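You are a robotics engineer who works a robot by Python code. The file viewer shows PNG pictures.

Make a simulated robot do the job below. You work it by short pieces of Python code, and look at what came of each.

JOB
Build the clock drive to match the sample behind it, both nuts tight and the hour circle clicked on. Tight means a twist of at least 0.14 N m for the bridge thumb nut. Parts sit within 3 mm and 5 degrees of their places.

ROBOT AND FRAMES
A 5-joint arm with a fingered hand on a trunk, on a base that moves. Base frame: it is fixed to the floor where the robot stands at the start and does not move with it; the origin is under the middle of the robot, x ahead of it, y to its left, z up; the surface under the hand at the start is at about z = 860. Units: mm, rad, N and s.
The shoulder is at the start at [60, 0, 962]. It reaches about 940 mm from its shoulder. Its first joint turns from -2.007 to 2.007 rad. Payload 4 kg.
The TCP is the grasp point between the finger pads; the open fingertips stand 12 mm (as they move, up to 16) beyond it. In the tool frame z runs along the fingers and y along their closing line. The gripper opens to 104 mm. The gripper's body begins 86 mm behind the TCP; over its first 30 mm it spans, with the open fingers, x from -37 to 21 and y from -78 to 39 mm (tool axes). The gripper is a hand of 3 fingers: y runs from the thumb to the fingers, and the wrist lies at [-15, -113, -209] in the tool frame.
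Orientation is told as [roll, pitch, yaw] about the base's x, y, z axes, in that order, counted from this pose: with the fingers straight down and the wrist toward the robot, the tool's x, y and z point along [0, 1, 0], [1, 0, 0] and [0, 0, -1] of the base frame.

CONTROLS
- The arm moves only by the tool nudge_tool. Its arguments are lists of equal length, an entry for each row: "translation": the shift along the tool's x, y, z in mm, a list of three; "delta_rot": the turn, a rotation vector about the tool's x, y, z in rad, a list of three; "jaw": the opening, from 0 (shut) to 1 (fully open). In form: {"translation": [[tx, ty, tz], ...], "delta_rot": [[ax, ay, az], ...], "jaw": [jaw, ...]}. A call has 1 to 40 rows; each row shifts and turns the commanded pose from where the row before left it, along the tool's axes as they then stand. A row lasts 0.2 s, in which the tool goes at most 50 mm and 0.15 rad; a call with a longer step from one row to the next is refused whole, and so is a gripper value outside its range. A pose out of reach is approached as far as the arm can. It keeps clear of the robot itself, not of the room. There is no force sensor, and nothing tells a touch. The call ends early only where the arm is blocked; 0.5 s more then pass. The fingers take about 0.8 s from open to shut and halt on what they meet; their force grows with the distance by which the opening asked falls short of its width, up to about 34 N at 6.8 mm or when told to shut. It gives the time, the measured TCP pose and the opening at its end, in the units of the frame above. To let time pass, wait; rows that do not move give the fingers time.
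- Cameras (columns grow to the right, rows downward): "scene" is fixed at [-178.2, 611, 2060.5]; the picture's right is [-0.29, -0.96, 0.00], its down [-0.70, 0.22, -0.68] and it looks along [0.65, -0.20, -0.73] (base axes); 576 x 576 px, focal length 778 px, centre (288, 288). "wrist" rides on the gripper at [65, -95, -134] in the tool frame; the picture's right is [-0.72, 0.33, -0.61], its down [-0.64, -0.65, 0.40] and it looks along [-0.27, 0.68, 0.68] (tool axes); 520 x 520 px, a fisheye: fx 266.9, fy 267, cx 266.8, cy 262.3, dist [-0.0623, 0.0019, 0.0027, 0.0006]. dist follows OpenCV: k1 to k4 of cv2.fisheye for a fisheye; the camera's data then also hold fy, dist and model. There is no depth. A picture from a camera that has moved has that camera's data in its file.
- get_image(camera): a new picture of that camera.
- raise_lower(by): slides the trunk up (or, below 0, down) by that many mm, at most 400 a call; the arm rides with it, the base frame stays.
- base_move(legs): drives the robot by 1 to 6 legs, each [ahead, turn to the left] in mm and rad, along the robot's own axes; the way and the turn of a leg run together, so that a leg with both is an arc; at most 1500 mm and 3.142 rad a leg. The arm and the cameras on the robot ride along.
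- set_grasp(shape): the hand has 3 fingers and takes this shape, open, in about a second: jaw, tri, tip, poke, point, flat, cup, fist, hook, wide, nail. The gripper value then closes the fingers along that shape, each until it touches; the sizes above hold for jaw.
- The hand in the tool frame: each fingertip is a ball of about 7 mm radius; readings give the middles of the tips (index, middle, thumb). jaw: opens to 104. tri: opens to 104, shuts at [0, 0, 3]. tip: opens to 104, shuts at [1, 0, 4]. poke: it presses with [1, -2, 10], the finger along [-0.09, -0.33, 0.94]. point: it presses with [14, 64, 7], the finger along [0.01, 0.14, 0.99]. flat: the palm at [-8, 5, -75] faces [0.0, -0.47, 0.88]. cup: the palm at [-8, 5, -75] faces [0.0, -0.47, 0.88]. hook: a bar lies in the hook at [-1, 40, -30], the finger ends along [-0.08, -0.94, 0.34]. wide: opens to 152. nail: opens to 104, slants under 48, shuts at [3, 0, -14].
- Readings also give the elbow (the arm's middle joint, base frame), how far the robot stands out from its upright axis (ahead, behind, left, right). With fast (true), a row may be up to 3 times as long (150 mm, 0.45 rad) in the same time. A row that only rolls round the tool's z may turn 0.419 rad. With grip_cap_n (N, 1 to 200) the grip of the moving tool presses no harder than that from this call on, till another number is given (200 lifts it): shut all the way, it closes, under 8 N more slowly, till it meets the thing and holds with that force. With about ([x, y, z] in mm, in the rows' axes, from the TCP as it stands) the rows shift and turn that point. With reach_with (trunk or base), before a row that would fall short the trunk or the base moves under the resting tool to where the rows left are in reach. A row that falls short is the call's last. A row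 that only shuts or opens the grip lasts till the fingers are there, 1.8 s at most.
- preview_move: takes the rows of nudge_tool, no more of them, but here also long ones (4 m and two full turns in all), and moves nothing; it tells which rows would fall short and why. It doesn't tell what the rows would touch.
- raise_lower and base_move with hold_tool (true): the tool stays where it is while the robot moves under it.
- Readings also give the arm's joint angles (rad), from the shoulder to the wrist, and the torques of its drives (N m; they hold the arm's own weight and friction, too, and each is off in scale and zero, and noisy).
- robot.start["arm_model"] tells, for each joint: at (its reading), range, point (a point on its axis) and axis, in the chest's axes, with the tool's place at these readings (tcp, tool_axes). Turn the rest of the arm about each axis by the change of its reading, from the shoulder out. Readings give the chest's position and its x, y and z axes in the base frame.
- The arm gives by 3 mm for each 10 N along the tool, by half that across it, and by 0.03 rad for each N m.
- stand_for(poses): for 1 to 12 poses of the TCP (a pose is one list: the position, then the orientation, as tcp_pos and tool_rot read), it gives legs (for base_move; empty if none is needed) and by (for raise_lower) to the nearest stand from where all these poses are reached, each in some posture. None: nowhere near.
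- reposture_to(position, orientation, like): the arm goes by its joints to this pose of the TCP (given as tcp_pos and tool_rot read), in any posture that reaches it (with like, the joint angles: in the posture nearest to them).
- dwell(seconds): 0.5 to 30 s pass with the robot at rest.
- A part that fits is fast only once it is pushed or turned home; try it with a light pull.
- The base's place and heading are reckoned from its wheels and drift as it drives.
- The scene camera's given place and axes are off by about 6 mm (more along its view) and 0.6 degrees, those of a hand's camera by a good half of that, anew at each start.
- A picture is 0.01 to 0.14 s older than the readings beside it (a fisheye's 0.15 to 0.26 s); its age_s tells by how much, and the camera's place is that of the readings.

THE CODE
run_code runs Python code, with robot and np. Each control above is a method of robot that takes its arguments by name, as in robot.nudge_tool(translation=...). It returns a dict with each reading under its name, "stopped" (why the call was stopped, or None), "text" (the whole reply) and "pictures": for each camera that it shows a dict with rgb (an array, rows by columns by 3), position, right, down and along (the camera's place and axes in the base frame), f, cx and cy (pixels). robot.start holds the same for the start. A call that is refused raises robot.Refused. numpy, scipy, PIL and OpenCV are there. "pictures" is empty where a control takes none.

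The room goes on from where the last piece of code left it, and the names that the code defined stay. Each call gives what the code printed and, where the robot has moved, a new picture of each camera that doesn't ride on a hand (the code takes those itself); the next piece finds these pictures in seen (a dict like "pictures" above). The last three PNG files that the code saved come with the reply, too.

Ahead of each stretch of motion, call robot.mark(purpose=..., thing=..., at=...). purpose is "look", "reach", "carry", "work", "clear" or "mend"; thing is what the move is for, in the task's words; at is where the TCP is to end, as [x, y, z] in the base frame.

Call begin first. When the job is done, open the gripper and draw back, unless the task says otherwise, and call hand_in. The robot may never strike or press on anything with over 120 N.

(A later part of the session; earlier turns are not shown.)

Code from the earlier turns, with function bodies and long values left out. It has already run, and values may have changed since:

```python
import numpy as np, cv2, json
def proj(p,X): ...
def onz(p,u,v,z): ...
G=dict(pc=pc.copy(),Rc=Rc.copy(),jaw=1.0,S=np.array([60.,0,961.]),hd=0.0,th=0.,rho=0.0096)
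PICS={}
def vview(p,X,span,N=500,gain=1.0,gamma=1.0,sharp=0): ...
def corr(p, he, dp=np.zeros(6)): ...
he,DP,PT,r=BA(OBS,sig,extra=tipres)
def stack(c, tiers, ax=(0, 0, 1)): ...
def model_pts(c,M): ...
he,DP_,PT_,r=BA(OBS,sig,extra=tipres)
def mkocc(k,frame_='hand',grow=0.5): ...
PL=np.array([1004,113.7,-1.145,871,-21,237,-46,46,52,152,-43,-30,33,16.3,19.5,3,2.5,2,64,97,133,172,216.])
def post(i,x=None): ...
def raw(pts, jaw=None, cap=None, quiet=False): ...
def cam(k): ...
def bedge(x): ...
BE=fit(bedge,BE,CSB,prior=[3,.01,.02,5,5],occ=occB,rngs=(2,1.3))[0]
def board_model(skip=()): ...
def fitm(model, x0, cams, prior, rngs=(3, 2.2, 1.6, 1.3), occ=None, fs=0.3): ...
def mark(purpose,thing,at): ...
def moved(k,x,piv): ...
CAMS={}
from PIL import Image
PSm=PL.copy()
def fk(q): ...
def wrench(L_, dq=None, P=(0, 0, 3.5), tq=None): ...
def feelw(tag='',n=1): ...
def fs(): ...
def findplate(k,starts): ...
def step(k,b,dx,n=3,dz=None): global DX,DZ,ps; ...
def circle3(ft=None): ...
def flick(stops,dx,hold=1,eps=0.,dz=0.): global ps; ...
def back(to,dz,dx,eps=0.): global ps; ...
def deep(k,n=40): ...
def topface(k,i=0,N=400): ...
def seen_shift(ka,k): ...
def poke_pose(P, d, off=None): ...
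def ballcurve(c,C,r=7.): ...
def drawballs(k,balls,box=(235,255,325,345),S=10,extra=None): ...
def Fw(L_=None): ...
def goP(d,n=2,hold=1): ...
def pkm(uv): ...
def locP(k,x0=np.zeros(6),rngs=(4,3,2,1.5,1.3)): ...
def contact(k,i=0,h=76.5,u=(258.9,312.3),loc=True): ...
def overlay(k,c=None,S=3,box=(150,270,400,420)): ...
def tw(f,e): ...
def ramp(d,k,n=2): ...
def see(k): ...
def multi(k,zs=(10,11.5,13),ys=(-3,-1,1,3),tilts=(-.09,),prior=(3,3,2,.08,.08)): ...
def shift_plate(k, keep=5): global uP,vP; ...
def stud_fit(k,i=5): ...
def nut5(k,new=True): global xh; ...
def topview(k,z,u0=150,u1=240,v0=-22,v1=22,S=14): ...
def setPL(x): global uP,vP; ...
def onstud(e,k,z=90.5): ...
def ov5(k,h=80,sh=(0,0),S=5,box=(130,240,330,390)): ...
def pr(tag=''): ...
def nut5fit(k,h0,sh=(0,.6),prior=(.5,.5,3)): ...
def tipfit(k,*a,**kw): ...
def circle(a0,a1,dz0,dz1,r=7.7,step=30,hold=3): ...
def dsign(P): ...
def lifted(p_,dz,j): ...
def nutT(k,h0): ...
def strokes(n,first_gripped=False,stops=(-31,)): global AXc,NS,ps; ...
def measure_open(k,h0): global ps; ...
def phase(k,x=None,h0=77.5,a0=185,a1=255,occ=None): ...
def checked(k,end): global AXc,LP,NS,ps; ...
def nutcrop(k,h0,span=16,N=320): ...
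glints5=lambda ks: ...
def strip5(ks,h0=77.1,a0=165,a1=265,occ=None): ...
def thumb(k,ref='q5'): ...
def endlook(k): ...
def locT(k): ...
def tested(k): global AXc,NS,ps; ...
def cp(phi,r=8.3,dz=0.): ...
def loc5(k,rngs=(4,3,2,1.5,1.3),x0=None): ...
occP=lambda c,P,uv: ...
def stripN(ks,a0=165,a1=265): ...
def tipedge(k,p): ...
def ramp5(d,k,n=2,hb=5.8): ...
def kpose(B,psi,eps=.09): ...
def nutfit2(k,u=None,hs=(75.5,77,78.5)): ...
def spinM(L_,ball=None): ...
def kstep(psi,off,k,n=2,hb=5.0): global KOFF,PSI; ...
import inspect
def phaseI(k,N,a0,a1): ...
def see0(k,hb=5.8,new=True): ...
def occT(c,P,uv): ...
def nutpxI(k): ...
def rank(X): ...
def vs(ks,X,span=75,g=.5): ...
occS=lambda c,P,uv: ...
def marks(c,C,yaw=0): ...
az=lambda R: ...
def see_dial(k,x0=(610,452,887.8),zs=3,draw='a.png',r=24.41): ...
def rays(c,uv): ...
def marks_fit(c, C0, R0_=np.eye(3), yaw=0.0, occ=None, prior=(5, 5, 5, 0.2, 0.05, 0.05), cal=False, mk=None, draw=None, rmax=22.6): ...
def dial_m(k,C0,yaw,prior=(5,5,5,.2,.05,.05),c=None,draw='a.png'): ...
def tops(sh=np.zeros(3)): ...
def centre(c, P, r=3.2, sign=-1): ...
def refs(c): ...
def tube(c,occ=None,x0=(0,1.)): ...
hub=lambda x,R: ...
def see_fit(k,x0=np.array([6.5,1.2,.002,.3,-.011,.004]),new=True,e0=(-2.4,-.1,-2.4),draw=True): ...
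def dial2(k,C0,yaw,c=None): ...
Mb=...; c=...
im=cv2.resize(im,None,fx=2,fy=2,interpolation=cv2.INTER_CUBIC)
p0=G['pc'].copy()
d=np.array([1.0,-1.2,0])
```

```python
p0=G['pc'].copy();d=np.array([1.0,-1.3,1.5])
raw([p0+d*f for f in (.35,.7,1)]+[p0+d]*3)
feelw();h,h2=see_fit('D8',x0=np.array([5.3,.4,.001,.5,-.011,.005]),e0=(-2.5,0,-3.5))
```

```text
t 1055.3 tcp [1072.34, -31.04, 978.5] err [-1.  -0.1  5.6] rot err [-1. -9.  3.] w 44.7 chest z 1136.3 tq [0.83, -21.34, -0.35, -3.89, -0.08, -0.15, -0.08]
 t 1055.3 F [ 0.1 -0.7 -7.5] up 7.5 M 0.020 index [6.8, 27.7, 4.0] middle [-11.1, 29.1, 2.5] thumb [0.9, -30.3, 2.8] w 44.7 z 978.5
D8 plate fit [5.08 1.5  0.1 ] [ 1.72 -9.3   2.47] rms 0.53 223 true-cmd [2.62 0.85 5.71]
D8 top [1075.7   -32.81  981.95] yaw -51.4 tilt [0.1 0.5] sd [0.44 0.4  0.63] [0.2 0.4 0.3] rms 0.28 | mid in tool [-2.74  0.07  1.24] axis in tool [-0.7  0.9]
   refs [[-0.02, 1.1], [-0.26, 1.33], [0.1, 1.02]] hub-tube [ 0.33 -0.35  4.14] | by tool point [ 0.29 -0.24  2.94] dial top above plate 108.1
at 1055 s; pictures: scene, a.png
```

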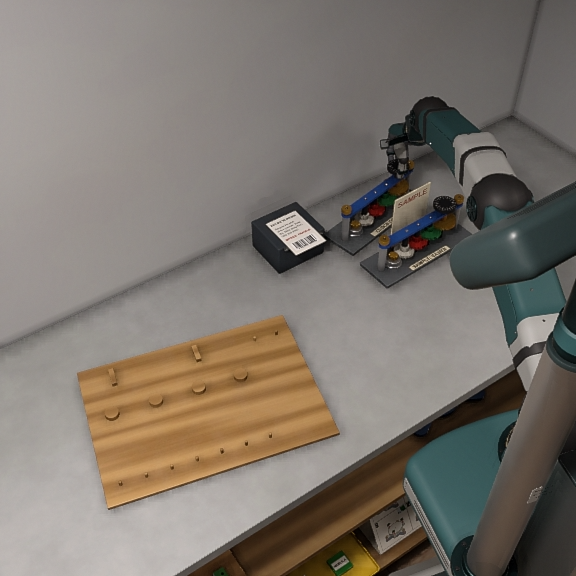

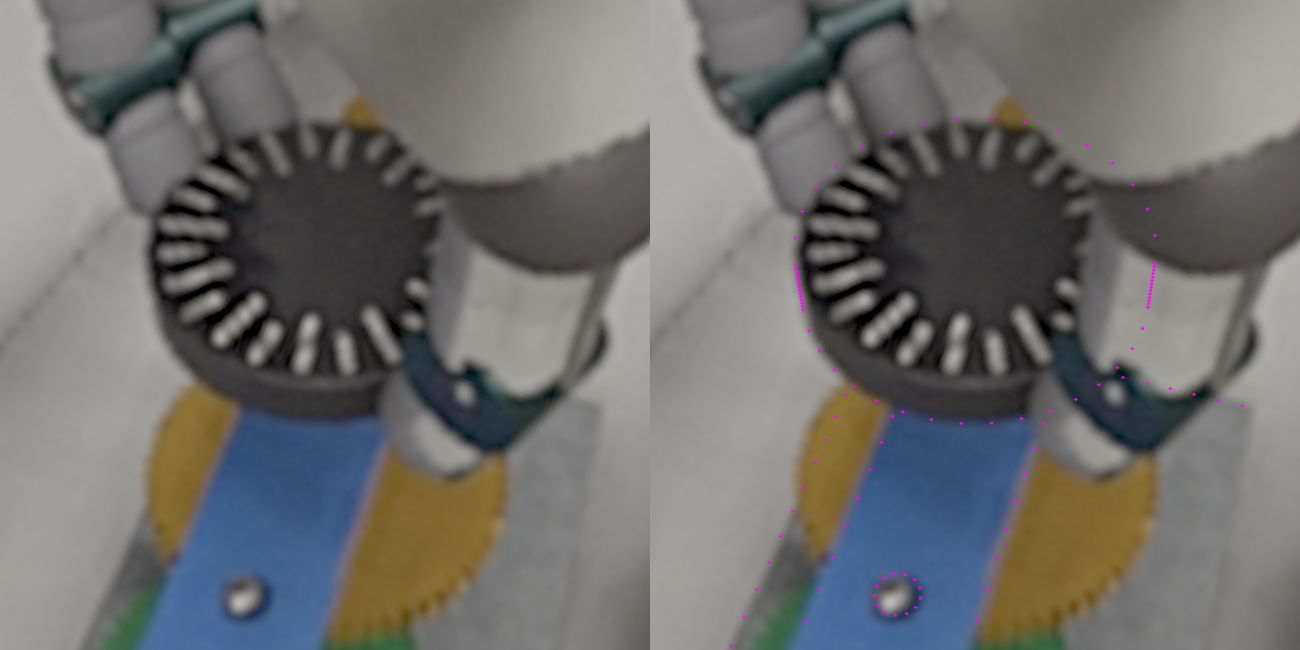

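```python
mark('work','hour circle (press on)',G['pc']-[0,0,14])
p0=G['pc'].copy();d=np.array([-.6,.7,-4.5])
raw([p0,p0]+[p0+d*f for f in (.3,.65,1)]+[p0+d]*3,cap=16)
feelw();h,h2=see_fit('D9',x0=np.array([5.3,.8,.001,.3,-.010,.004]),e0=(-2.5,0,-3.5))
```

```text
t 1057.0 tcp [1071.94, -30.94, 978.0] err [-0.8 -0.7  9.6] rot err [ -2. -13.   2.] w 42.9 chest z 1136.4 tq [1.26, -17.21, -0.21, -1.37, -0.08, 0.57, -0.15]
 t 1057.0 F [  0.6  -0.  -12.6] up 12.6 M 0.026 index [6.0, 27.5, 4.3] middle [-11.1, 27.7, 3.0] thumb [0.4, -28.8, 2.8] w 42.9 z 978.0
D9 plate fit [ 6.36  0.85 -0.27] [  2.58 -11.04   4.33] rms 0.52 221 true-cmd [3.02 0.3  9.97]
D9 top [1076.04  -33.79  981.41] yaw -51.2 tilt [0.8 0.5] sd [0.47 0.42 0.66] [0.2 0.4 0.3] rms 0.28 | mid in tool [-3.73  0.74  1.55] axis in tool [-1.4  1.1]
   refs [[0.13, 1.09], [0.08, 1.25], [-0.07, 1.26]] hub-tube [ 0.6  -1.21  3.6 ] | by tool point [ 0.06 -0.18  2.7 ] dial top above plate 107.6
at 1057 s; pictures: scene, a.png
```

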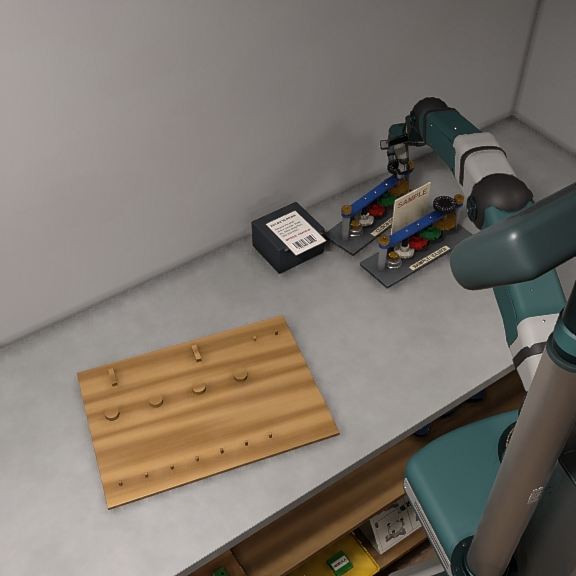

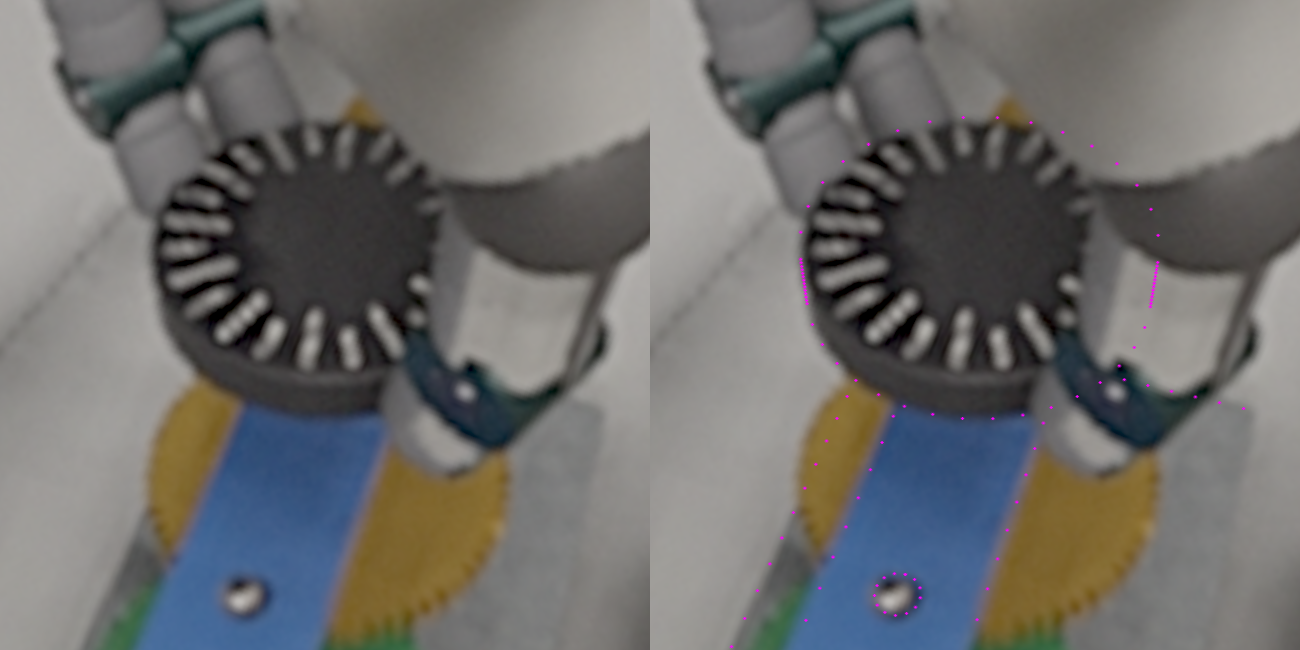

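```python
ks=[k for k in PICS if k[0]=='h' or k in('a1','a2','d1','d2','f1','f2','e1')];print(ks)
X=np.array([678.17,601.87,916.])
def vsx(items,span=40,g=.6):
    ims=[]
    for k,X in items:
        c=CAMS.get(k) or cam(k);v=vview(c,X,span,330,gamma=g,sharp=.9);im=np.ascontiguousarray(v['rgb']);cv2.putText(im,k,(5,20),0,.6,(255,0,0),2);ims.append(im)
    while len(ims)%4: ims.append(ims[0]*0)
    return np.vstack([np.hstack(ims[i:i+4]) for i in range(0,len(ims),4)])
Image.fromarray(vsx([(k,X) for k in ['h1','h2','f1','f2','d1','d2','e1','e2','a2','g1','x4','v5'] if k in PICS])).save('a.png')
T=post(4)+[0,0,83]
r5=[r for r in rank(T) if r[1] in CAMS];print([(r[1],r[0],r[3]) for r in r5[:40]])
Image.fromarray(vsx([(k,T) for k in ['D3','m7','m1','k7','m6','k5','t32','q16','r0','s0a','t20','k0'] if k in CAMS])).save('b.png')
```

```text
['a1', 'a2', 'd1', 'd2', 'e1', 'f1', 'f2', 'h1', 'h2', 'h3', 'h4', 'h5', 'h6']
[('t31', 151, 39), ('k2', 153, 46), ('k1', 154, 47), ('t25', 154, 51), ('k9', 154, 44), ('m1', 155, 48), ('m2', 155, 47), ('m3', 155, 47), ('k3', 155, 50), ('k4', 155, 52), ('t24', 155, 51), ('t26', 155, 50), ('q7', 156, 38), ('q8', 156, 38), ('q9', 156, 37), ('q10', 156, 36), ('q14a', 156, 37), ('q14', 156, 37), ('q15a', 156, 37), ('q16', 156, 37), ('t23', 156, 51), ('t27', 156, 50), ('t30', 156, 49), ('k0', 156, 48), ('k8', 156, 46), ('q4', 157, 38), ('q6', 157, 38), ('q11', 157, 37), ('q13', 157, 37), ('q15b', 157, 44), ('q15c', 157, 49), ('s0a', 157, 42), ('s0b', 157, 48), ('t22', 157, 52), ('m0', 157, 47), ('m4', 158, 49), ('m5', 158, 52), ('q12', 158, 37), ('t21', 158, 53), ('t28', 158, 48)]
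at 1057 s; pictures: a.png, b.png
```

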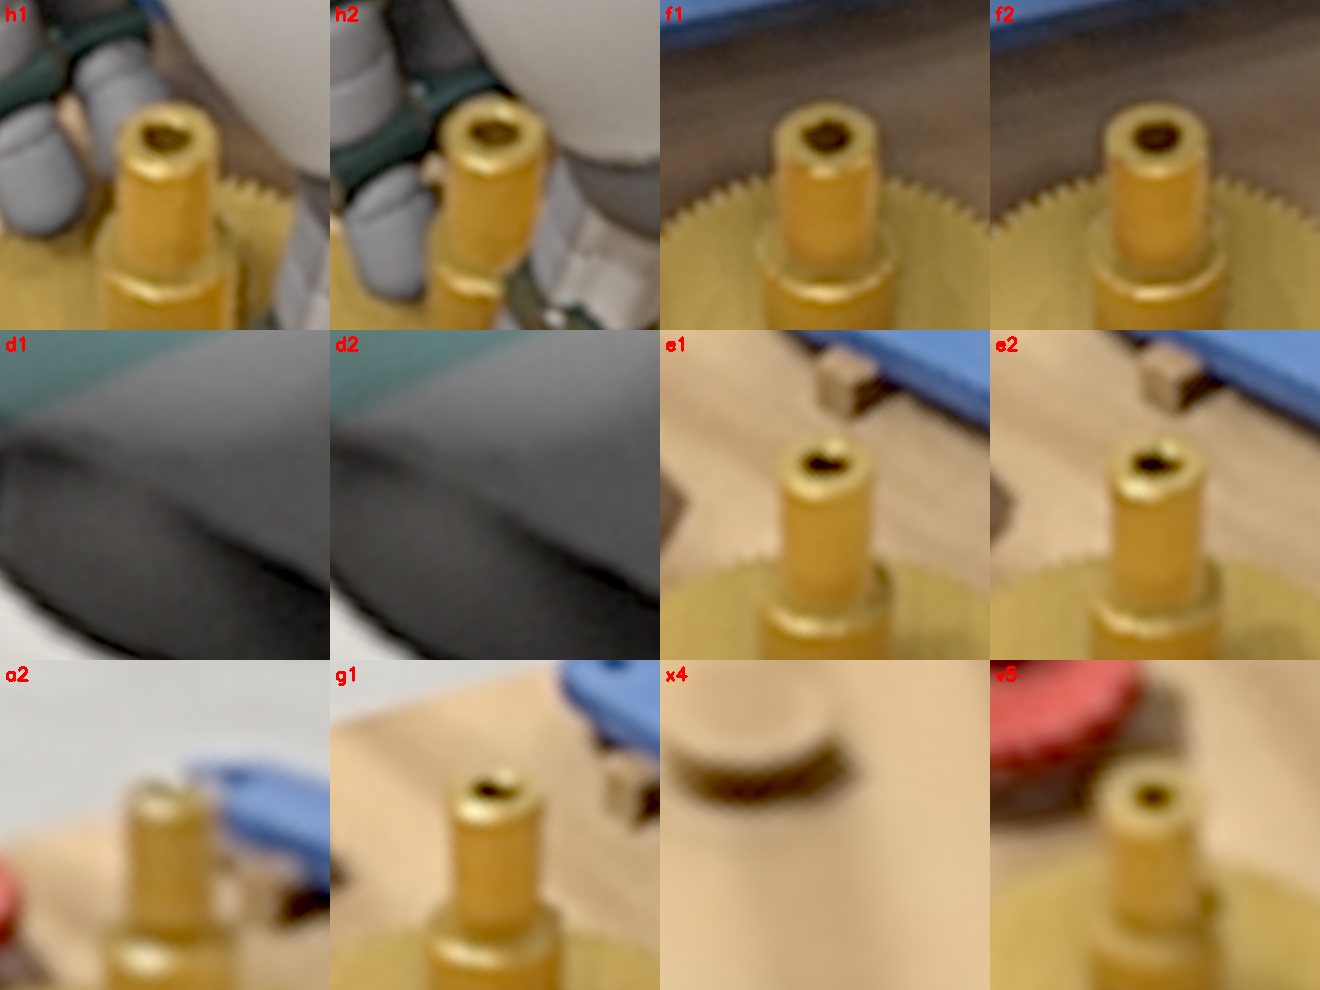

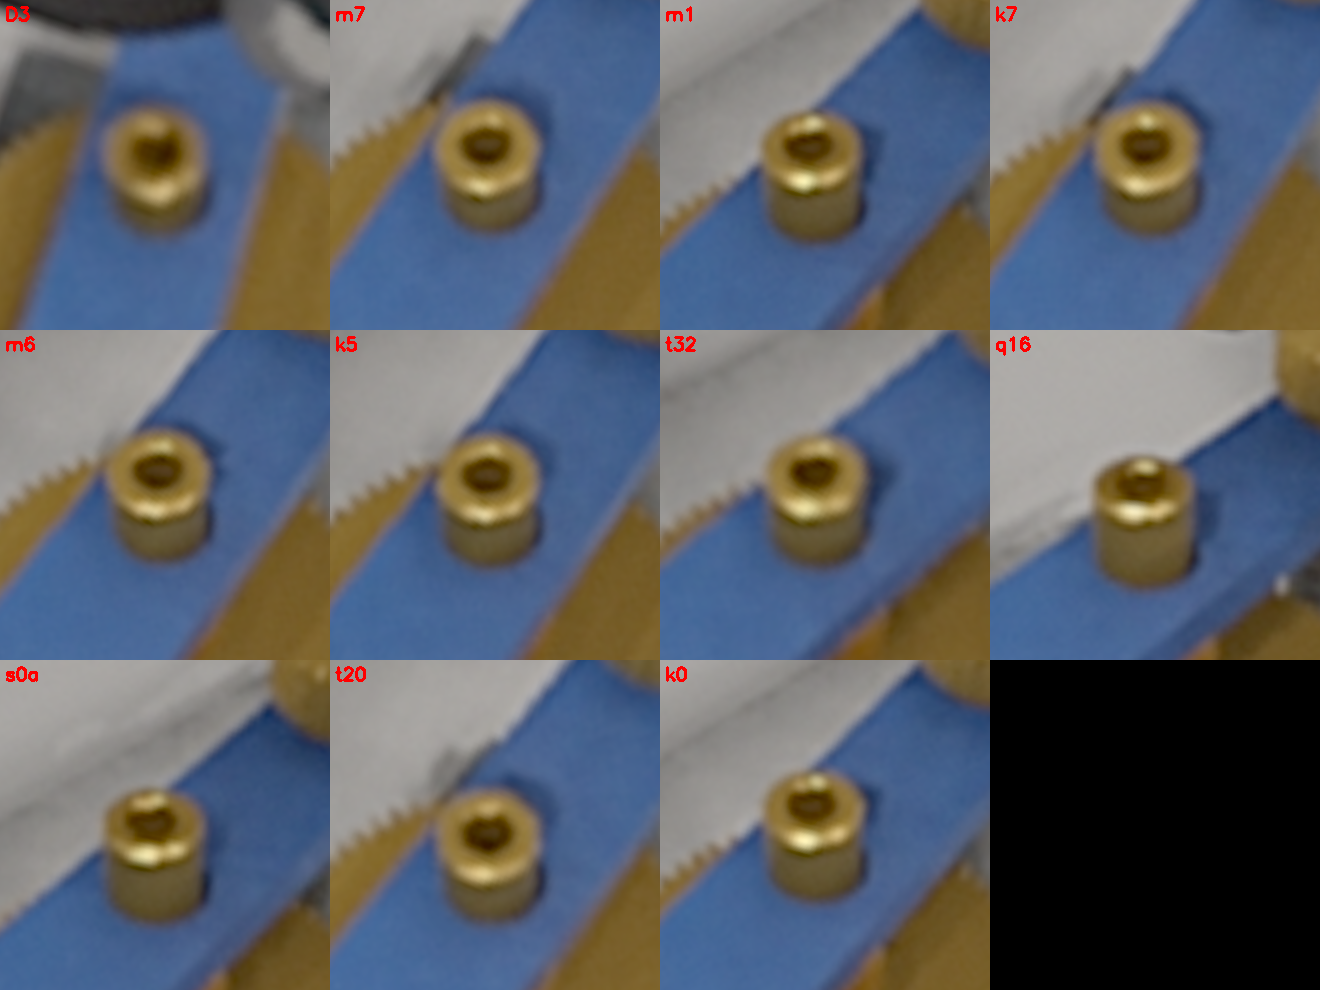

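```python
for k in ['D3','D4','D5','D6','D7','D8','D9']:
    s=PICS[k]['st'];ms=[wrench(s,P=(x_,0,16))[1] for x_ in (-9,-3,3)];f=wrench(s,P=(-3,0,16))[0]
    print(k,'F',f.round(1),'M at x=-9,-3,3',np.round(ms,3),'x for M=0: %.1f'%np.polyval(np.polyfit(ms,[-9,-3,3],1),0) if abs(f[2])>2 else '',s['joint torques'])
res=[]
for k in ['m7','m1','k7','m6','k5','q16','s0a','k0','D3']:
    c=CAMS[k]
    x,sd,rms,n=fitm(lambda x,eye:stack(post(4)+[x[2],x[3],0],[(x[1],77.,x[0],'Tbs',None)])+stack(post(4)+[x[2]+x[4],x[3]+x[5],0],[(2.9,x[0]-.1,x[0],'t')]),[87.5,5.9,-.5,1,0,0],[c],[2,.3,2,2,.5,.5],rngs=(3,2.5,1.8,1.3));p3=centre(c,post(3)+[0,0,77])-post(3)
    print(k,x.round(2),'%.2f'%rms,'P3',p3[:2].round(2),'tube-P3',(x[2:4]-p3[:2]).round(2))
```

```text
D3 F [ 0.1 -0.3 -0.1] M at x=-9,-3,3 [-0. -0. -0.]  [0.85, -27.42, -0.4, -7.16, -0.1, -0.91, -0.04]
D4 F [-0.1 -0.   0.2] M at x=-9,-3,3 [0.01 0.01 0.01]  [0.64, -27.19, -0.33, -7.25, -0.12, -0.88, -0.02]
D5 F [ 0.3 -0.2 -9.8] M at x=-9,-3,3 [-0.06 -0.02  0.02] x for M=0: -0.5 [0.96, -19.42, -0.21, -2.67, -0.11, 0.23, -0.13]
D6 F [-0.3  0.3 -7.5] M at x=-9,-3,3 [-0.06 -0.03  0.  ] x for M=0: 2.2 [0.47, -20.86, -0.25, -3.72, -0.11, 0.07, -0.1]
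D7 F [-0.1  0.2 -8. ] M at x=-9,-3,3 [-0.05 -0.01  0.02] x for M=0: -1.2 [0.69, -20.58, -0.1, -3.48, -0.09, 0.11, -0.1]
D8 F [ 0.1 -0.7 -7.5] M at x=-9,-3,3 [-0.02  0.01  0.04] x for M=0: -4.6 [0.83, -21.34, -0.35, -3.89, -0.08, -0.15, -0.08]
D9 F [  0.6  -0.  -12.6] M at x=-9,-3,3 [-0.05  0.01  0.06] x for M=0: -3.6 [1.26, -17.21, -0.21, -1.37, -0.08, 0.57, -0.15]
m7 [89.05  5.75 -0.06  1.06 -0.11  0.28] 0.28 P3 [0.34 0.98] tube-P3 [-0.39  0.08]
m1 [86.78  6.28 -0.61  1.58  0.94  0.37] 0.47 P3 [0.05 1.52] tube-P3 [-0.67  0.06]
k7 [86.94  6.42  0.07  0.51  0.64  0.35] 0.38 P3 [0.11 1.17] tube-P3 [-0.04 -0.66]
m6 [88.8   5.73  0.05  0.8  -0.05  0.15] 0.34 P3 [0.64 0.65] tube-P3 [-0.59  0.15]
k5 [88.47  5.81 -0.41  1.21  0.07  0.1 ] 0.33 P3 [0.27 0.92] tube-P3 [-0.68  0.3 ]
q16 [84.73  6.02  0.04  1.54  3.77 -1.32] 0.41 P3 [-2.24  3.11] tube-P3 [ 2.29 -1.57]
code439:6: RuntimeWarning: divide by zero encountered in divide
  w=np.clip(np.median(b[(rr>5)&(rr<6)])-b,0,None)*(rr<5);w=np.clip(w/np.percentile(w[rr<2.5],30),0,1);p=p+[(w*U).sum()/w.sum(),(w*V).sum()/w.sum(),0]
code439:6: RuntimeWarning: invalid value encountered in divide
  w=np.clip(np.median(b[(rr>5)&(rr<6)])-b,0,None)*(rr<5);w=np.clip(w/np.percentile(w[rr<2.5],30),0,1);p=p+[(w*U).sum()/w.sum(),(w*V).sum()/w.sum(),0]
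s0a [87.53  5.88 -0.44  1.7  -0.06 -0.64] 0.47 P3 [nan nan] tube-P3 [nan nan]
k0 [88.18  5.69 -0.77  1.95  0.04  0.21] 0.30 P3 [-0.02  1.35] tube-P3 [-0.74  0.6 ]
D3 [87.95  5.74  0.24  1.42 -0.58  0.49] 0.28 P3 [0.18 1.16] tube-P3 [0.06 0.26]
at 1057 s; pictures: none, as the robot has not moved
```

```python
TREF=np.array([-.25,.25])
p0=G['pc'].copy();d=np.array([-1.7,2.5,0]);up=np.array([0,0,5.])
raw([p0+up*.6,p0+up+d*.2]+[p0+up+d*f for f in (.4,.6,.8,1)]+[p0+up+d]*3)
feelw();h,h2=see_fit('D10',x0=np.array([5.3,.4,.001,.3,-.010,.004]),e0=(-3.4,0.3,-3.5))
print('at 107.7:',(h[:2]+np.array([-.6,.5])*(21.7-18-h[2])).round(2))
```

```text
t 1058.9 tcp [1070.1, -27.66, 978.0] err [-0.9  0.1  4.6] rot err [ 1. -9. -1.] w 42.4 chest z 1136.0 tq [-0.01, -22.83, -0.31, -4.3, -0.12, 0.08, -0.07]
 t 1058.9 F [-0.9  1.7 -5.1] up 5.1 M -0.006 index [5.9, 27.8, 4.0] middle [-11.1, 29.3, 3.8] thumb [-0.6, -29.7, 3.0] w 42.4 z 978.0
D10 plate fit [ 5.08  1.07 -0.26] [  1.22 -10.93   3.89] rms 0.51 219 true-cmd [ 3.72 -0.9   5.78]
D10 top [1075.01  -32.88  981.97] yaw -49.9 tilt [0.6 0.2] sd [0.5  0.46 0.72] [0.2 0.4 0.3] rms 0.30 | mid in tool [-4.13  0.77  1.8 ] axis in tool [-1.2  0.7]
   refs [[0.1, 0.94], [0.13, 1.2], [0.19, 1.23]] hub-tube [-0.16 -0.5   4.16] | by tool point [-0.78  0.99  3.51] dial top above plate 108.2
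at 107.7: [ 0.12 -0.73]
at 1059 s; pictures: scene, a.png
```

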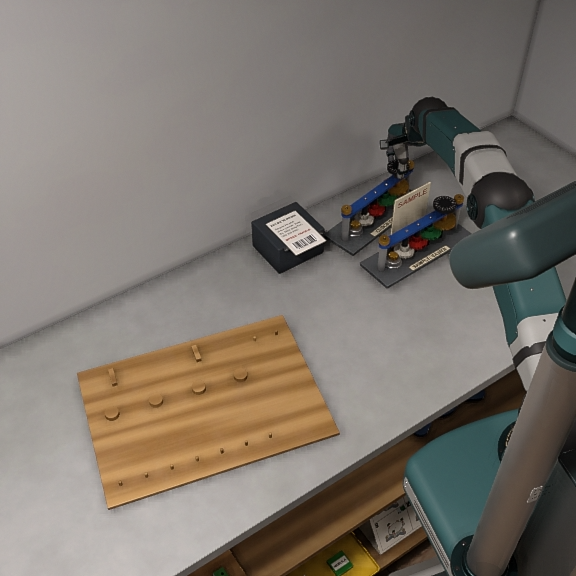

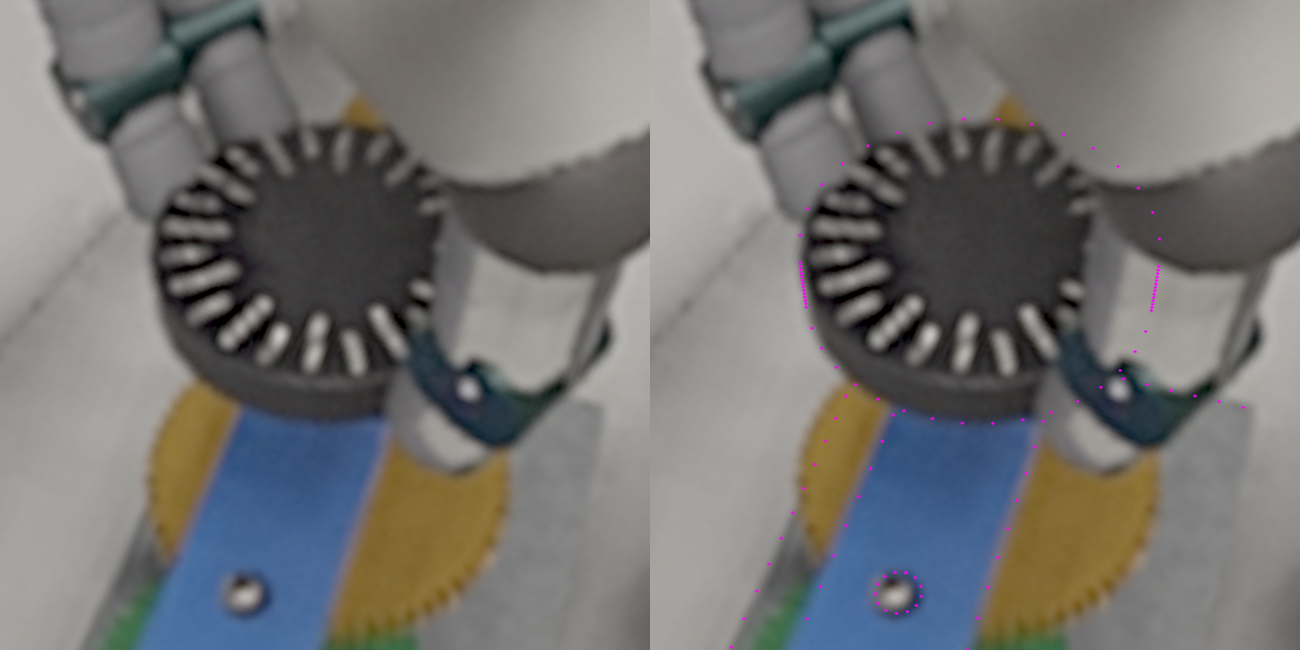

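```python
p0=G['pc'].copy();d=np.array([-.5,2.0,0])
raw([p0+d*f for f in (.25,.5,.75,1)]+[p0+d]*3)
feelw();h,h2=see_fit('D11',x0=np.array([5.1,.8,.001,0,-.011,.004]),e0=(-4.1,0.5,-3.))
print('at 107.7:',(h[:2]+np.array([-.6,.5])*(21.7-18-h[2])).round(2))
```

```text
t 1060.4 tcp [1070.18, -24.86, 975.4] err [-0.3  0.9  2. ] rot err [ 2. -4. -1.] w 40.8 chest z 1136.0 tq [-0.43, -27.38, -0.27, -7.06, -0.09, -0.67, 0.01]
 t 1060.4 F [-1.5  1.2  0.6] up -0.6 M -0.003 index [6.2, 28.1, 4.5] middle [-10.6, 29.4, 2.2] thumb [-0.6, -29.7, 3.0] w 40.8 z 975.4
D11 plate fit [6.05 0.61 0.56] [  0.57 -11.8    5.1 ] rms 0.49 222 true-cmd [ 4.1  -0.74  2.39]
D11 top [1074.84  -30.69  977.66] yaw -49.6 tilt [-2.7 -0. ] sd [0.56 0.51 0.81] [0.2 0.5 0.4] rms 0.33 | mid in tool [-4.36  0.78  2.7 ] axis in tool [ 2.1 -0.2]
   refs [[0.26, 1.16], [0.21, 1.24], [0.49, 1.29]] hub-tube [-0.45  0.59 -0.13] | by tool point [-1.17  3.12  0.11] dial top above plate 103.9
at 107.7: [-2.75  2.51]
at 1060 s; pictures: scene, a.png
```

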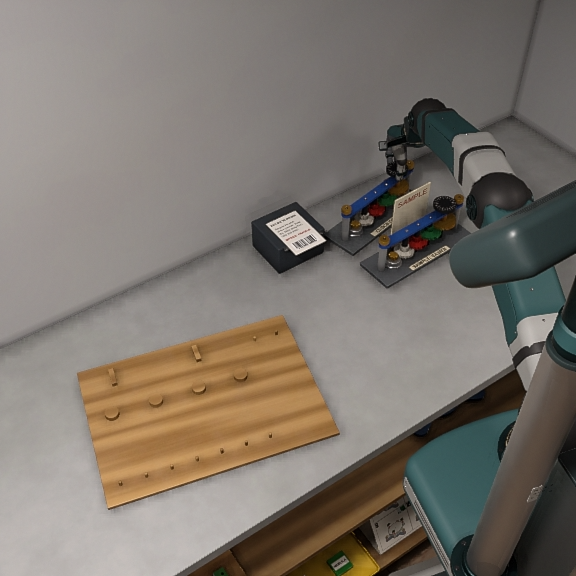

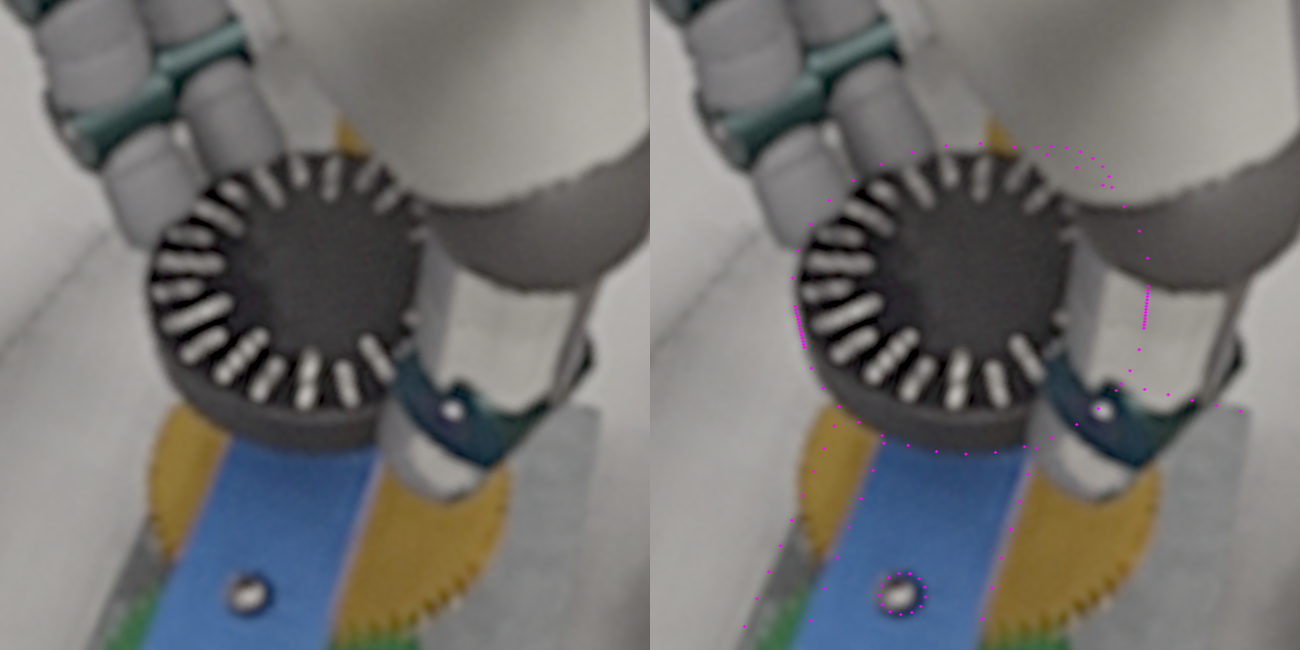

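```python
p0=G['pc'].copy();d=np.array([1.0,-1.6,0])
raw([p0+d*f-[0,0,z] for f,z in ((.5,.8),(.9,2.2),(1,4),(1,6),(1,8))]+[p0+d-[0,0,8]]*3)
feelw();h,h2=see_fit('D12',x0=np.array([5.5,.8,.001,.3,-.011,.004]),e0=(-4.1,0.5,-2.5))
```

```text
t 1062.1 tcp [1070.69, -26.45, 969.3] err [-0.8  0.9  3.9] rot err [-2. -9. -0.] w 41.6 chest z 1136.0 tq [-0.08, -24.18, -0.25, -4.94, -0.1, -0.59, -0.02]
 t 1062.1 F [-1.1 -1.3 -5. ] up 5.0 M 0.004 index [5.4, 26.2, 4.2] middle [-10.6, 29.4, 2.2] thumb [0.2, -30.0, 3.6] w 41.6 z 969.3
D12 plate fit [ 4.32  1.26 -0.38] [ -0.01 -12.38   2.08] rms 0.50 216 true-cmd [ 3.68 -0.1   5.1 ]
D12 top [1075.56  -31.57  972.56] yaw -50.1 tilt [-1.7 -0.1] sd [0.43 0.39 0.61] [0.2 0.4 0.3] rms 0.27 | mid in tool [-4.18  0.91  2.53] axis in tool [ 1.1 -0. ]
   refs [[0.0, 1.08], [0.01, 1.47], [0.12, 1.31]] hub-tube [ 0.6  -0.1  -5.25] | by tool point [-0.26  2.01 -5.18] dial top above plate 98.7
at 1062 s; pictures: scene, a.png
```

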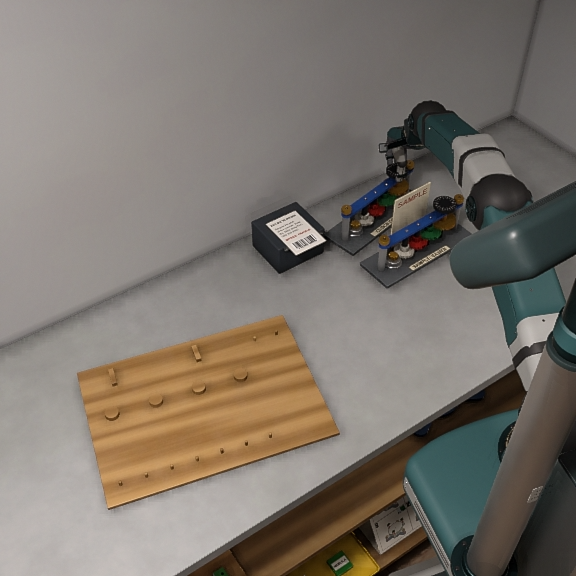

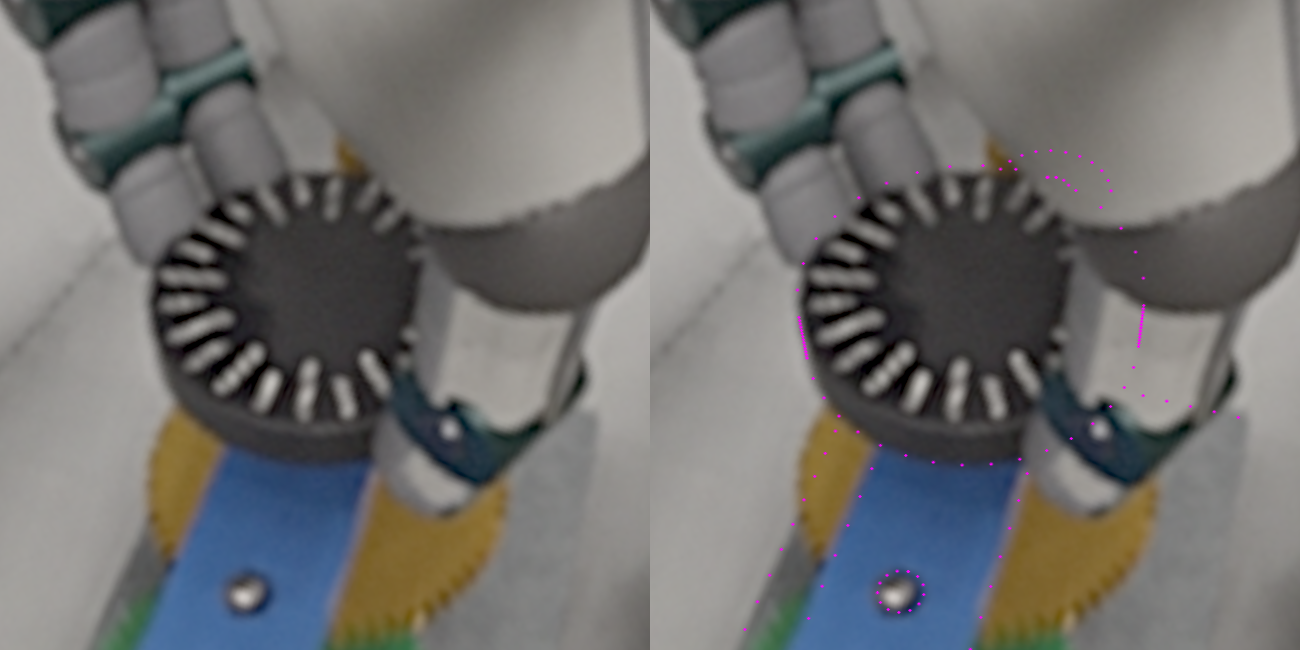

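```python
p0=G['pc'].copy();d=np.array([-.4,-.8,0])
raw([p0+d*f-[0,0,z] for f,z in ((.5,1.5),(.9,3.2),(1,5))]+[p0+d-[0,0,5]]*3)
feelw();h,h2=see_fit('D13',x0=np.array([5.,1,.001,0,-.012,.004]),e0=(-4.1,0.5,-2.5))
def dz(h): return h[2]+104+(h[:2]@np.array([.6,-.5]))/.61
print('height if on the axis %.1f'%dz(h))
```

```text
t 1063.5 tcp [1069.99, -26.36, 968.0] err [-1.1  1.8  7.6] rot err [ -0. -11.   2.] w 42.1 chest z 1135.4 tq [0.8, -18.84, -0.35, -2.54, -0.1, 0.16, -0.11]
 t 1063.5 F [  0.   -1.  -10.7] up 10.6 M 0.013 index [5.4, 26.2, 4.2] middle [-11.0, 27.8, 2.8] thumb [0.8, -29.1, 3.0] w 42.1 z 968.0
D13 plate fit [5.85 0.88 1.34] [  2.44 -10.18   4.35] rms 0.49 214 true-cmd [4.24 0.13 9.36]
D13 top [1074.92  -31.12  973.55] yaw -51.0 tilt [-1.3  0.4] sd [0.48 0.43 0.68] [0.2 0.4 0.3] rms 0.29 | mid in tool [-3.26 -0.06  0.78] axis in tool [0.7 0.7]
   refs [[0.19, 1.11], [0.24, 1.3], [0.52, 1.14]] hub-tube [-0.52  0.67 -4.25] | by tool point [-0.36  1.62 -5.92] dial top above plate 99.7
height if on the axis 98.7
at 1064 s; pictures: scene, a.png
```

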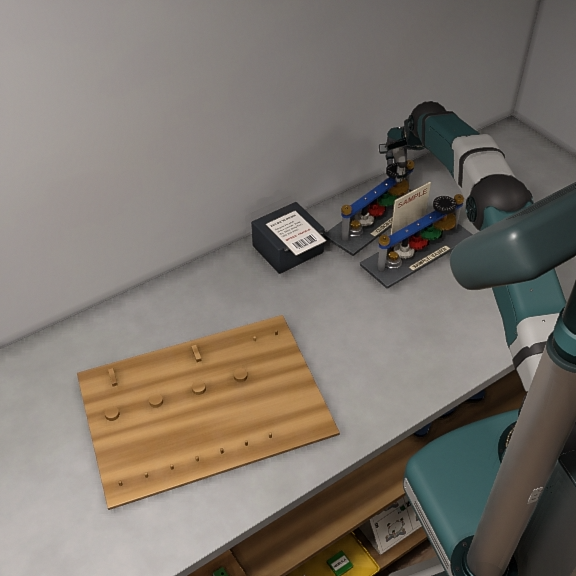

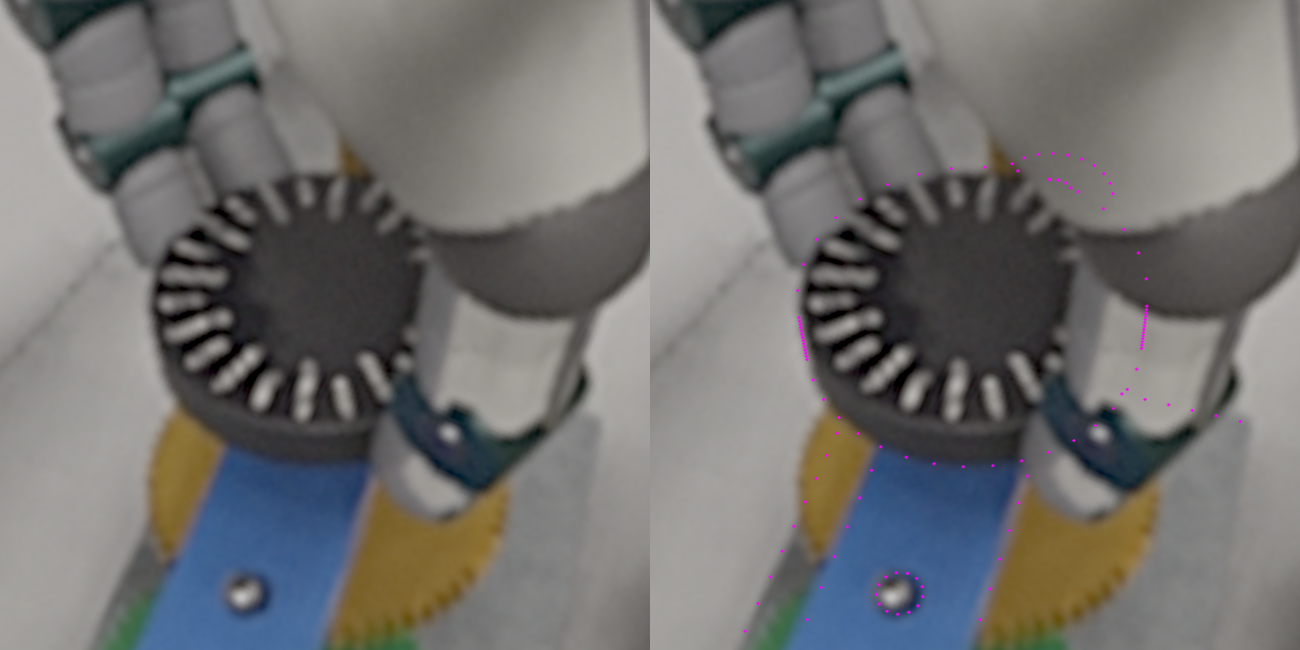

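```python
p0=G['pc'].copy();d=np.array([-.5,-.3,0])
raw([p0+d*f-[0,0,z] for f,z in ((.5,1.5),(.9,3.4),(1,5.5))]+[p0+d-[0,0,5.5]]*3)
feelw();h,h2=see_fit('D14',x0=np.array([5.5,1,.001,.5,-.011,.004]),e0=(-3.6,0.3,-3.5))
print('height if on the axis %.1f'%dz(h))
```

```text
t 1064.8 tcp [1070.09, -26.26, 967.6] err [-0.5  2.2 12.7] rot err [ -0. -16.   1.] w 42.1 chest z 1135.5 tq [0.98, -13.94, -0.33, 0.53, -0.1, 1.15, -0.21]
 t 1064.8 F [  0.3   0.6 -16.4] up 16.4 M -0.009 index [5.4, 26.2, 4.2] middle [-11.0, 27.8, 2.8] thumb [0.1, -28.9, 2.8] w 42.1 z 967.6
D14 plate fit [4.58 0.7  0.93] [ -0.74 -10.62   4.8 ] rms 0.51 216 true-cmd [ 4.03  0.55 13.83]
D14 top [1074.57  -31.17  972.53] yaw -50.8 tilt [-0.6 -0.2] sd [0.48 0.43 0.68] [0.2 0.4 0.3] rms 0.28 | mid in tool [-3.33  0.36  0.79] axis in tool [0.  0.5]
   refs [[-0.01, 1.02], [0.15, 1.39], [0.17, 1.21]] hub-tube [-0.47  0.74 -5.29] | by tool point [-0.76  1.64 -6.95] dial top above plate 98.7
height if on the axis 97.7
at 1065 s; pictures: scene, a.png
```

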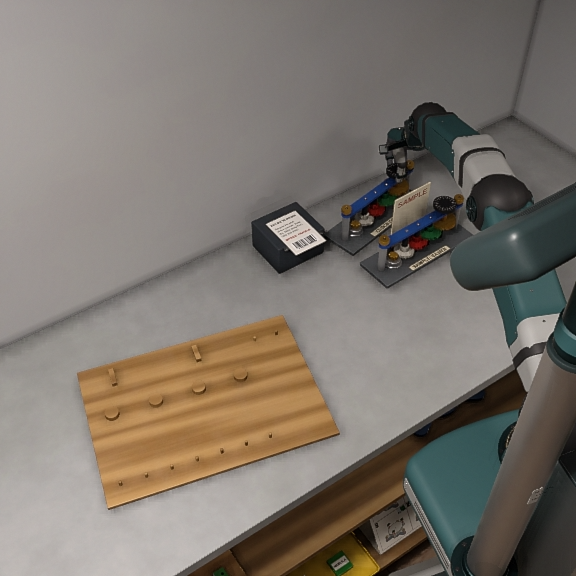

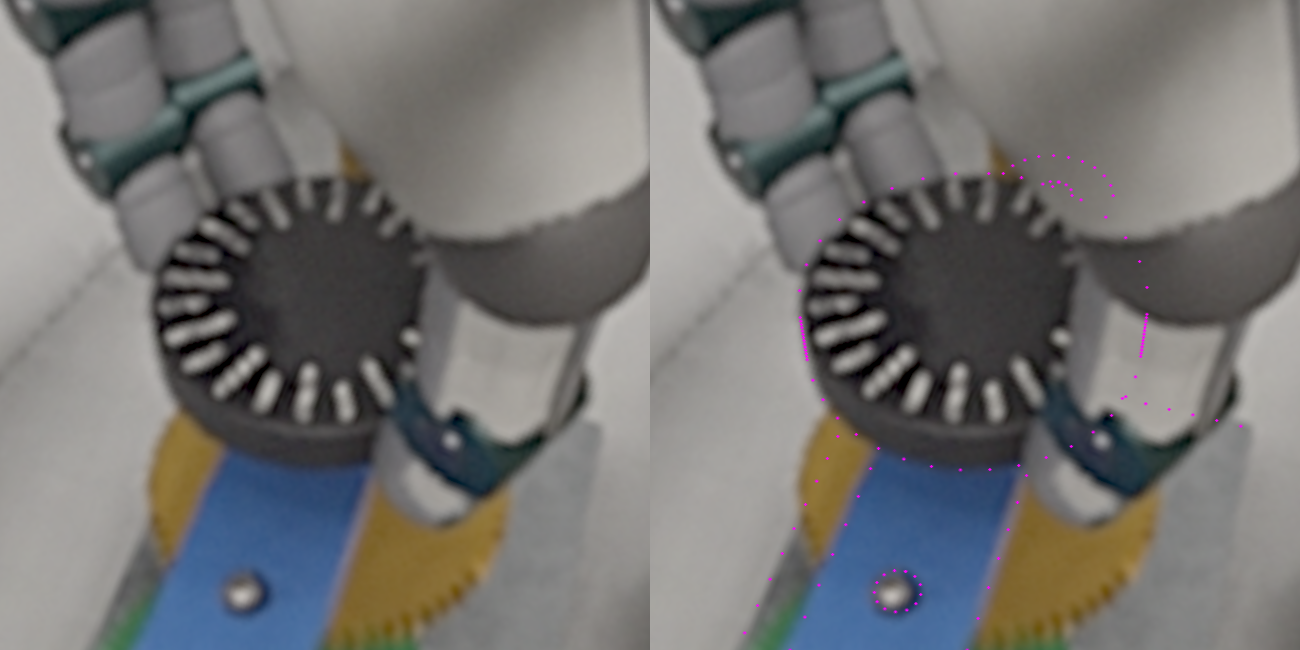

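```python
for k in ['y7','f4','i4','a9','b4','i3','f11']:
    c=CAMS.get(k) or cam(k)
    try:
        sh=np.mean([centre(c,post(i,PSm)+[0,0,77])-post(i,PSm) for i in (3,)],0)[:2]
        x,_,r2,mk,R_=marks_fit(c,post(4,PSm)+[*sh,97.5],yaw=PSm[2]+.014,occ=lambda c,P,uv:occS(c,P,uv)|(np.hypot(uv[:,0]-266.8,uv[:,1]-262.3)>255),prior=(3,3,3,.2,.002,.002))
        o=c['position'];dd=x[:3]-o;A=post(4,PSm)[:2]+sh;t=((A-o[:2])@dd[:2])/(dd[:2]@dd[:2]);print(k,'sample: by size %.1f'%(x[2]-PL[3]),'on the axis %.1f'%(o[2]+t*dd[2]-PL[3]),'rms %.2f'%r2)
    except Exception as ex: print(k,'fail',str(ex)[:40])
p0=G['pc'].copy()
raw([p0-[0,0,z] for z in (1.5,3.3,5)]+[p0-[0,0,5]]*3)
feelw();h,h2=see_fit('D15',x0=np.array([5.,.8,.0,.7,-.011,.005]),e0=(-3.4,0.3,-3.8))
print('height if on the axis %.1f'%dz(h))
```

```text
y7 fail boolean index did not match indexed arra
f4 fail boolean index did not match indexed arra
i4 fail boolean index did not match indexed arra
a9 fail boolean index did not match indexed arra
b4 fail boolean index did not match indexed arra
i3 sample: by size 99.8 on the axis 97.1 rms 0.43
f11 sample: by size 99.4 on the axis 97.0 rms 0.44
t 1066.5 tcp [1070.89, -25.85, 953.5] err [0.3 2.6 3.6] rot err [-4. -7.  3.] w 34.8 chest z 1134.7 tq [3.03, -25.77, -0.25, -6.26, -0.09, -0.71, -0.06]
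 t 1066.5 F [ 2.8 -0.4 -2. ] up 2.0 M 0.114 index [5.9, 23.1, 4.0] middle [-11.7, 25.6, 3.9] thumb [-0.9, -25.2, 2.5] w 34.8 z 953.5
D15 plate fit [4.14 0.36 1.74] [  2.84 -11.43   6.57] rms 0.51 208 true-cmd [3.91 0.91 2.99]
D15 top [1072.33  -22.51  968.77] yaw -12.1 tilt [ 19.2 -52.6] sd [1.96 1.64 2.86] [2.8 3.9 2.9] rms 0.75 | mid in tool [  6.24   0.57 -13.4 ] axis in tool [-22.  -42.2]
   refs [[0.33, 1.11], [0.34, 1.36], [0.26, 1.3]] hub-tube [11.1  14.67 -1.12] | by tool point [ -1.22   1.97 -22.78] dial top above plate 95.0
height if on the axis 101.8
at 1067 s; pictures: scene, a.png
```

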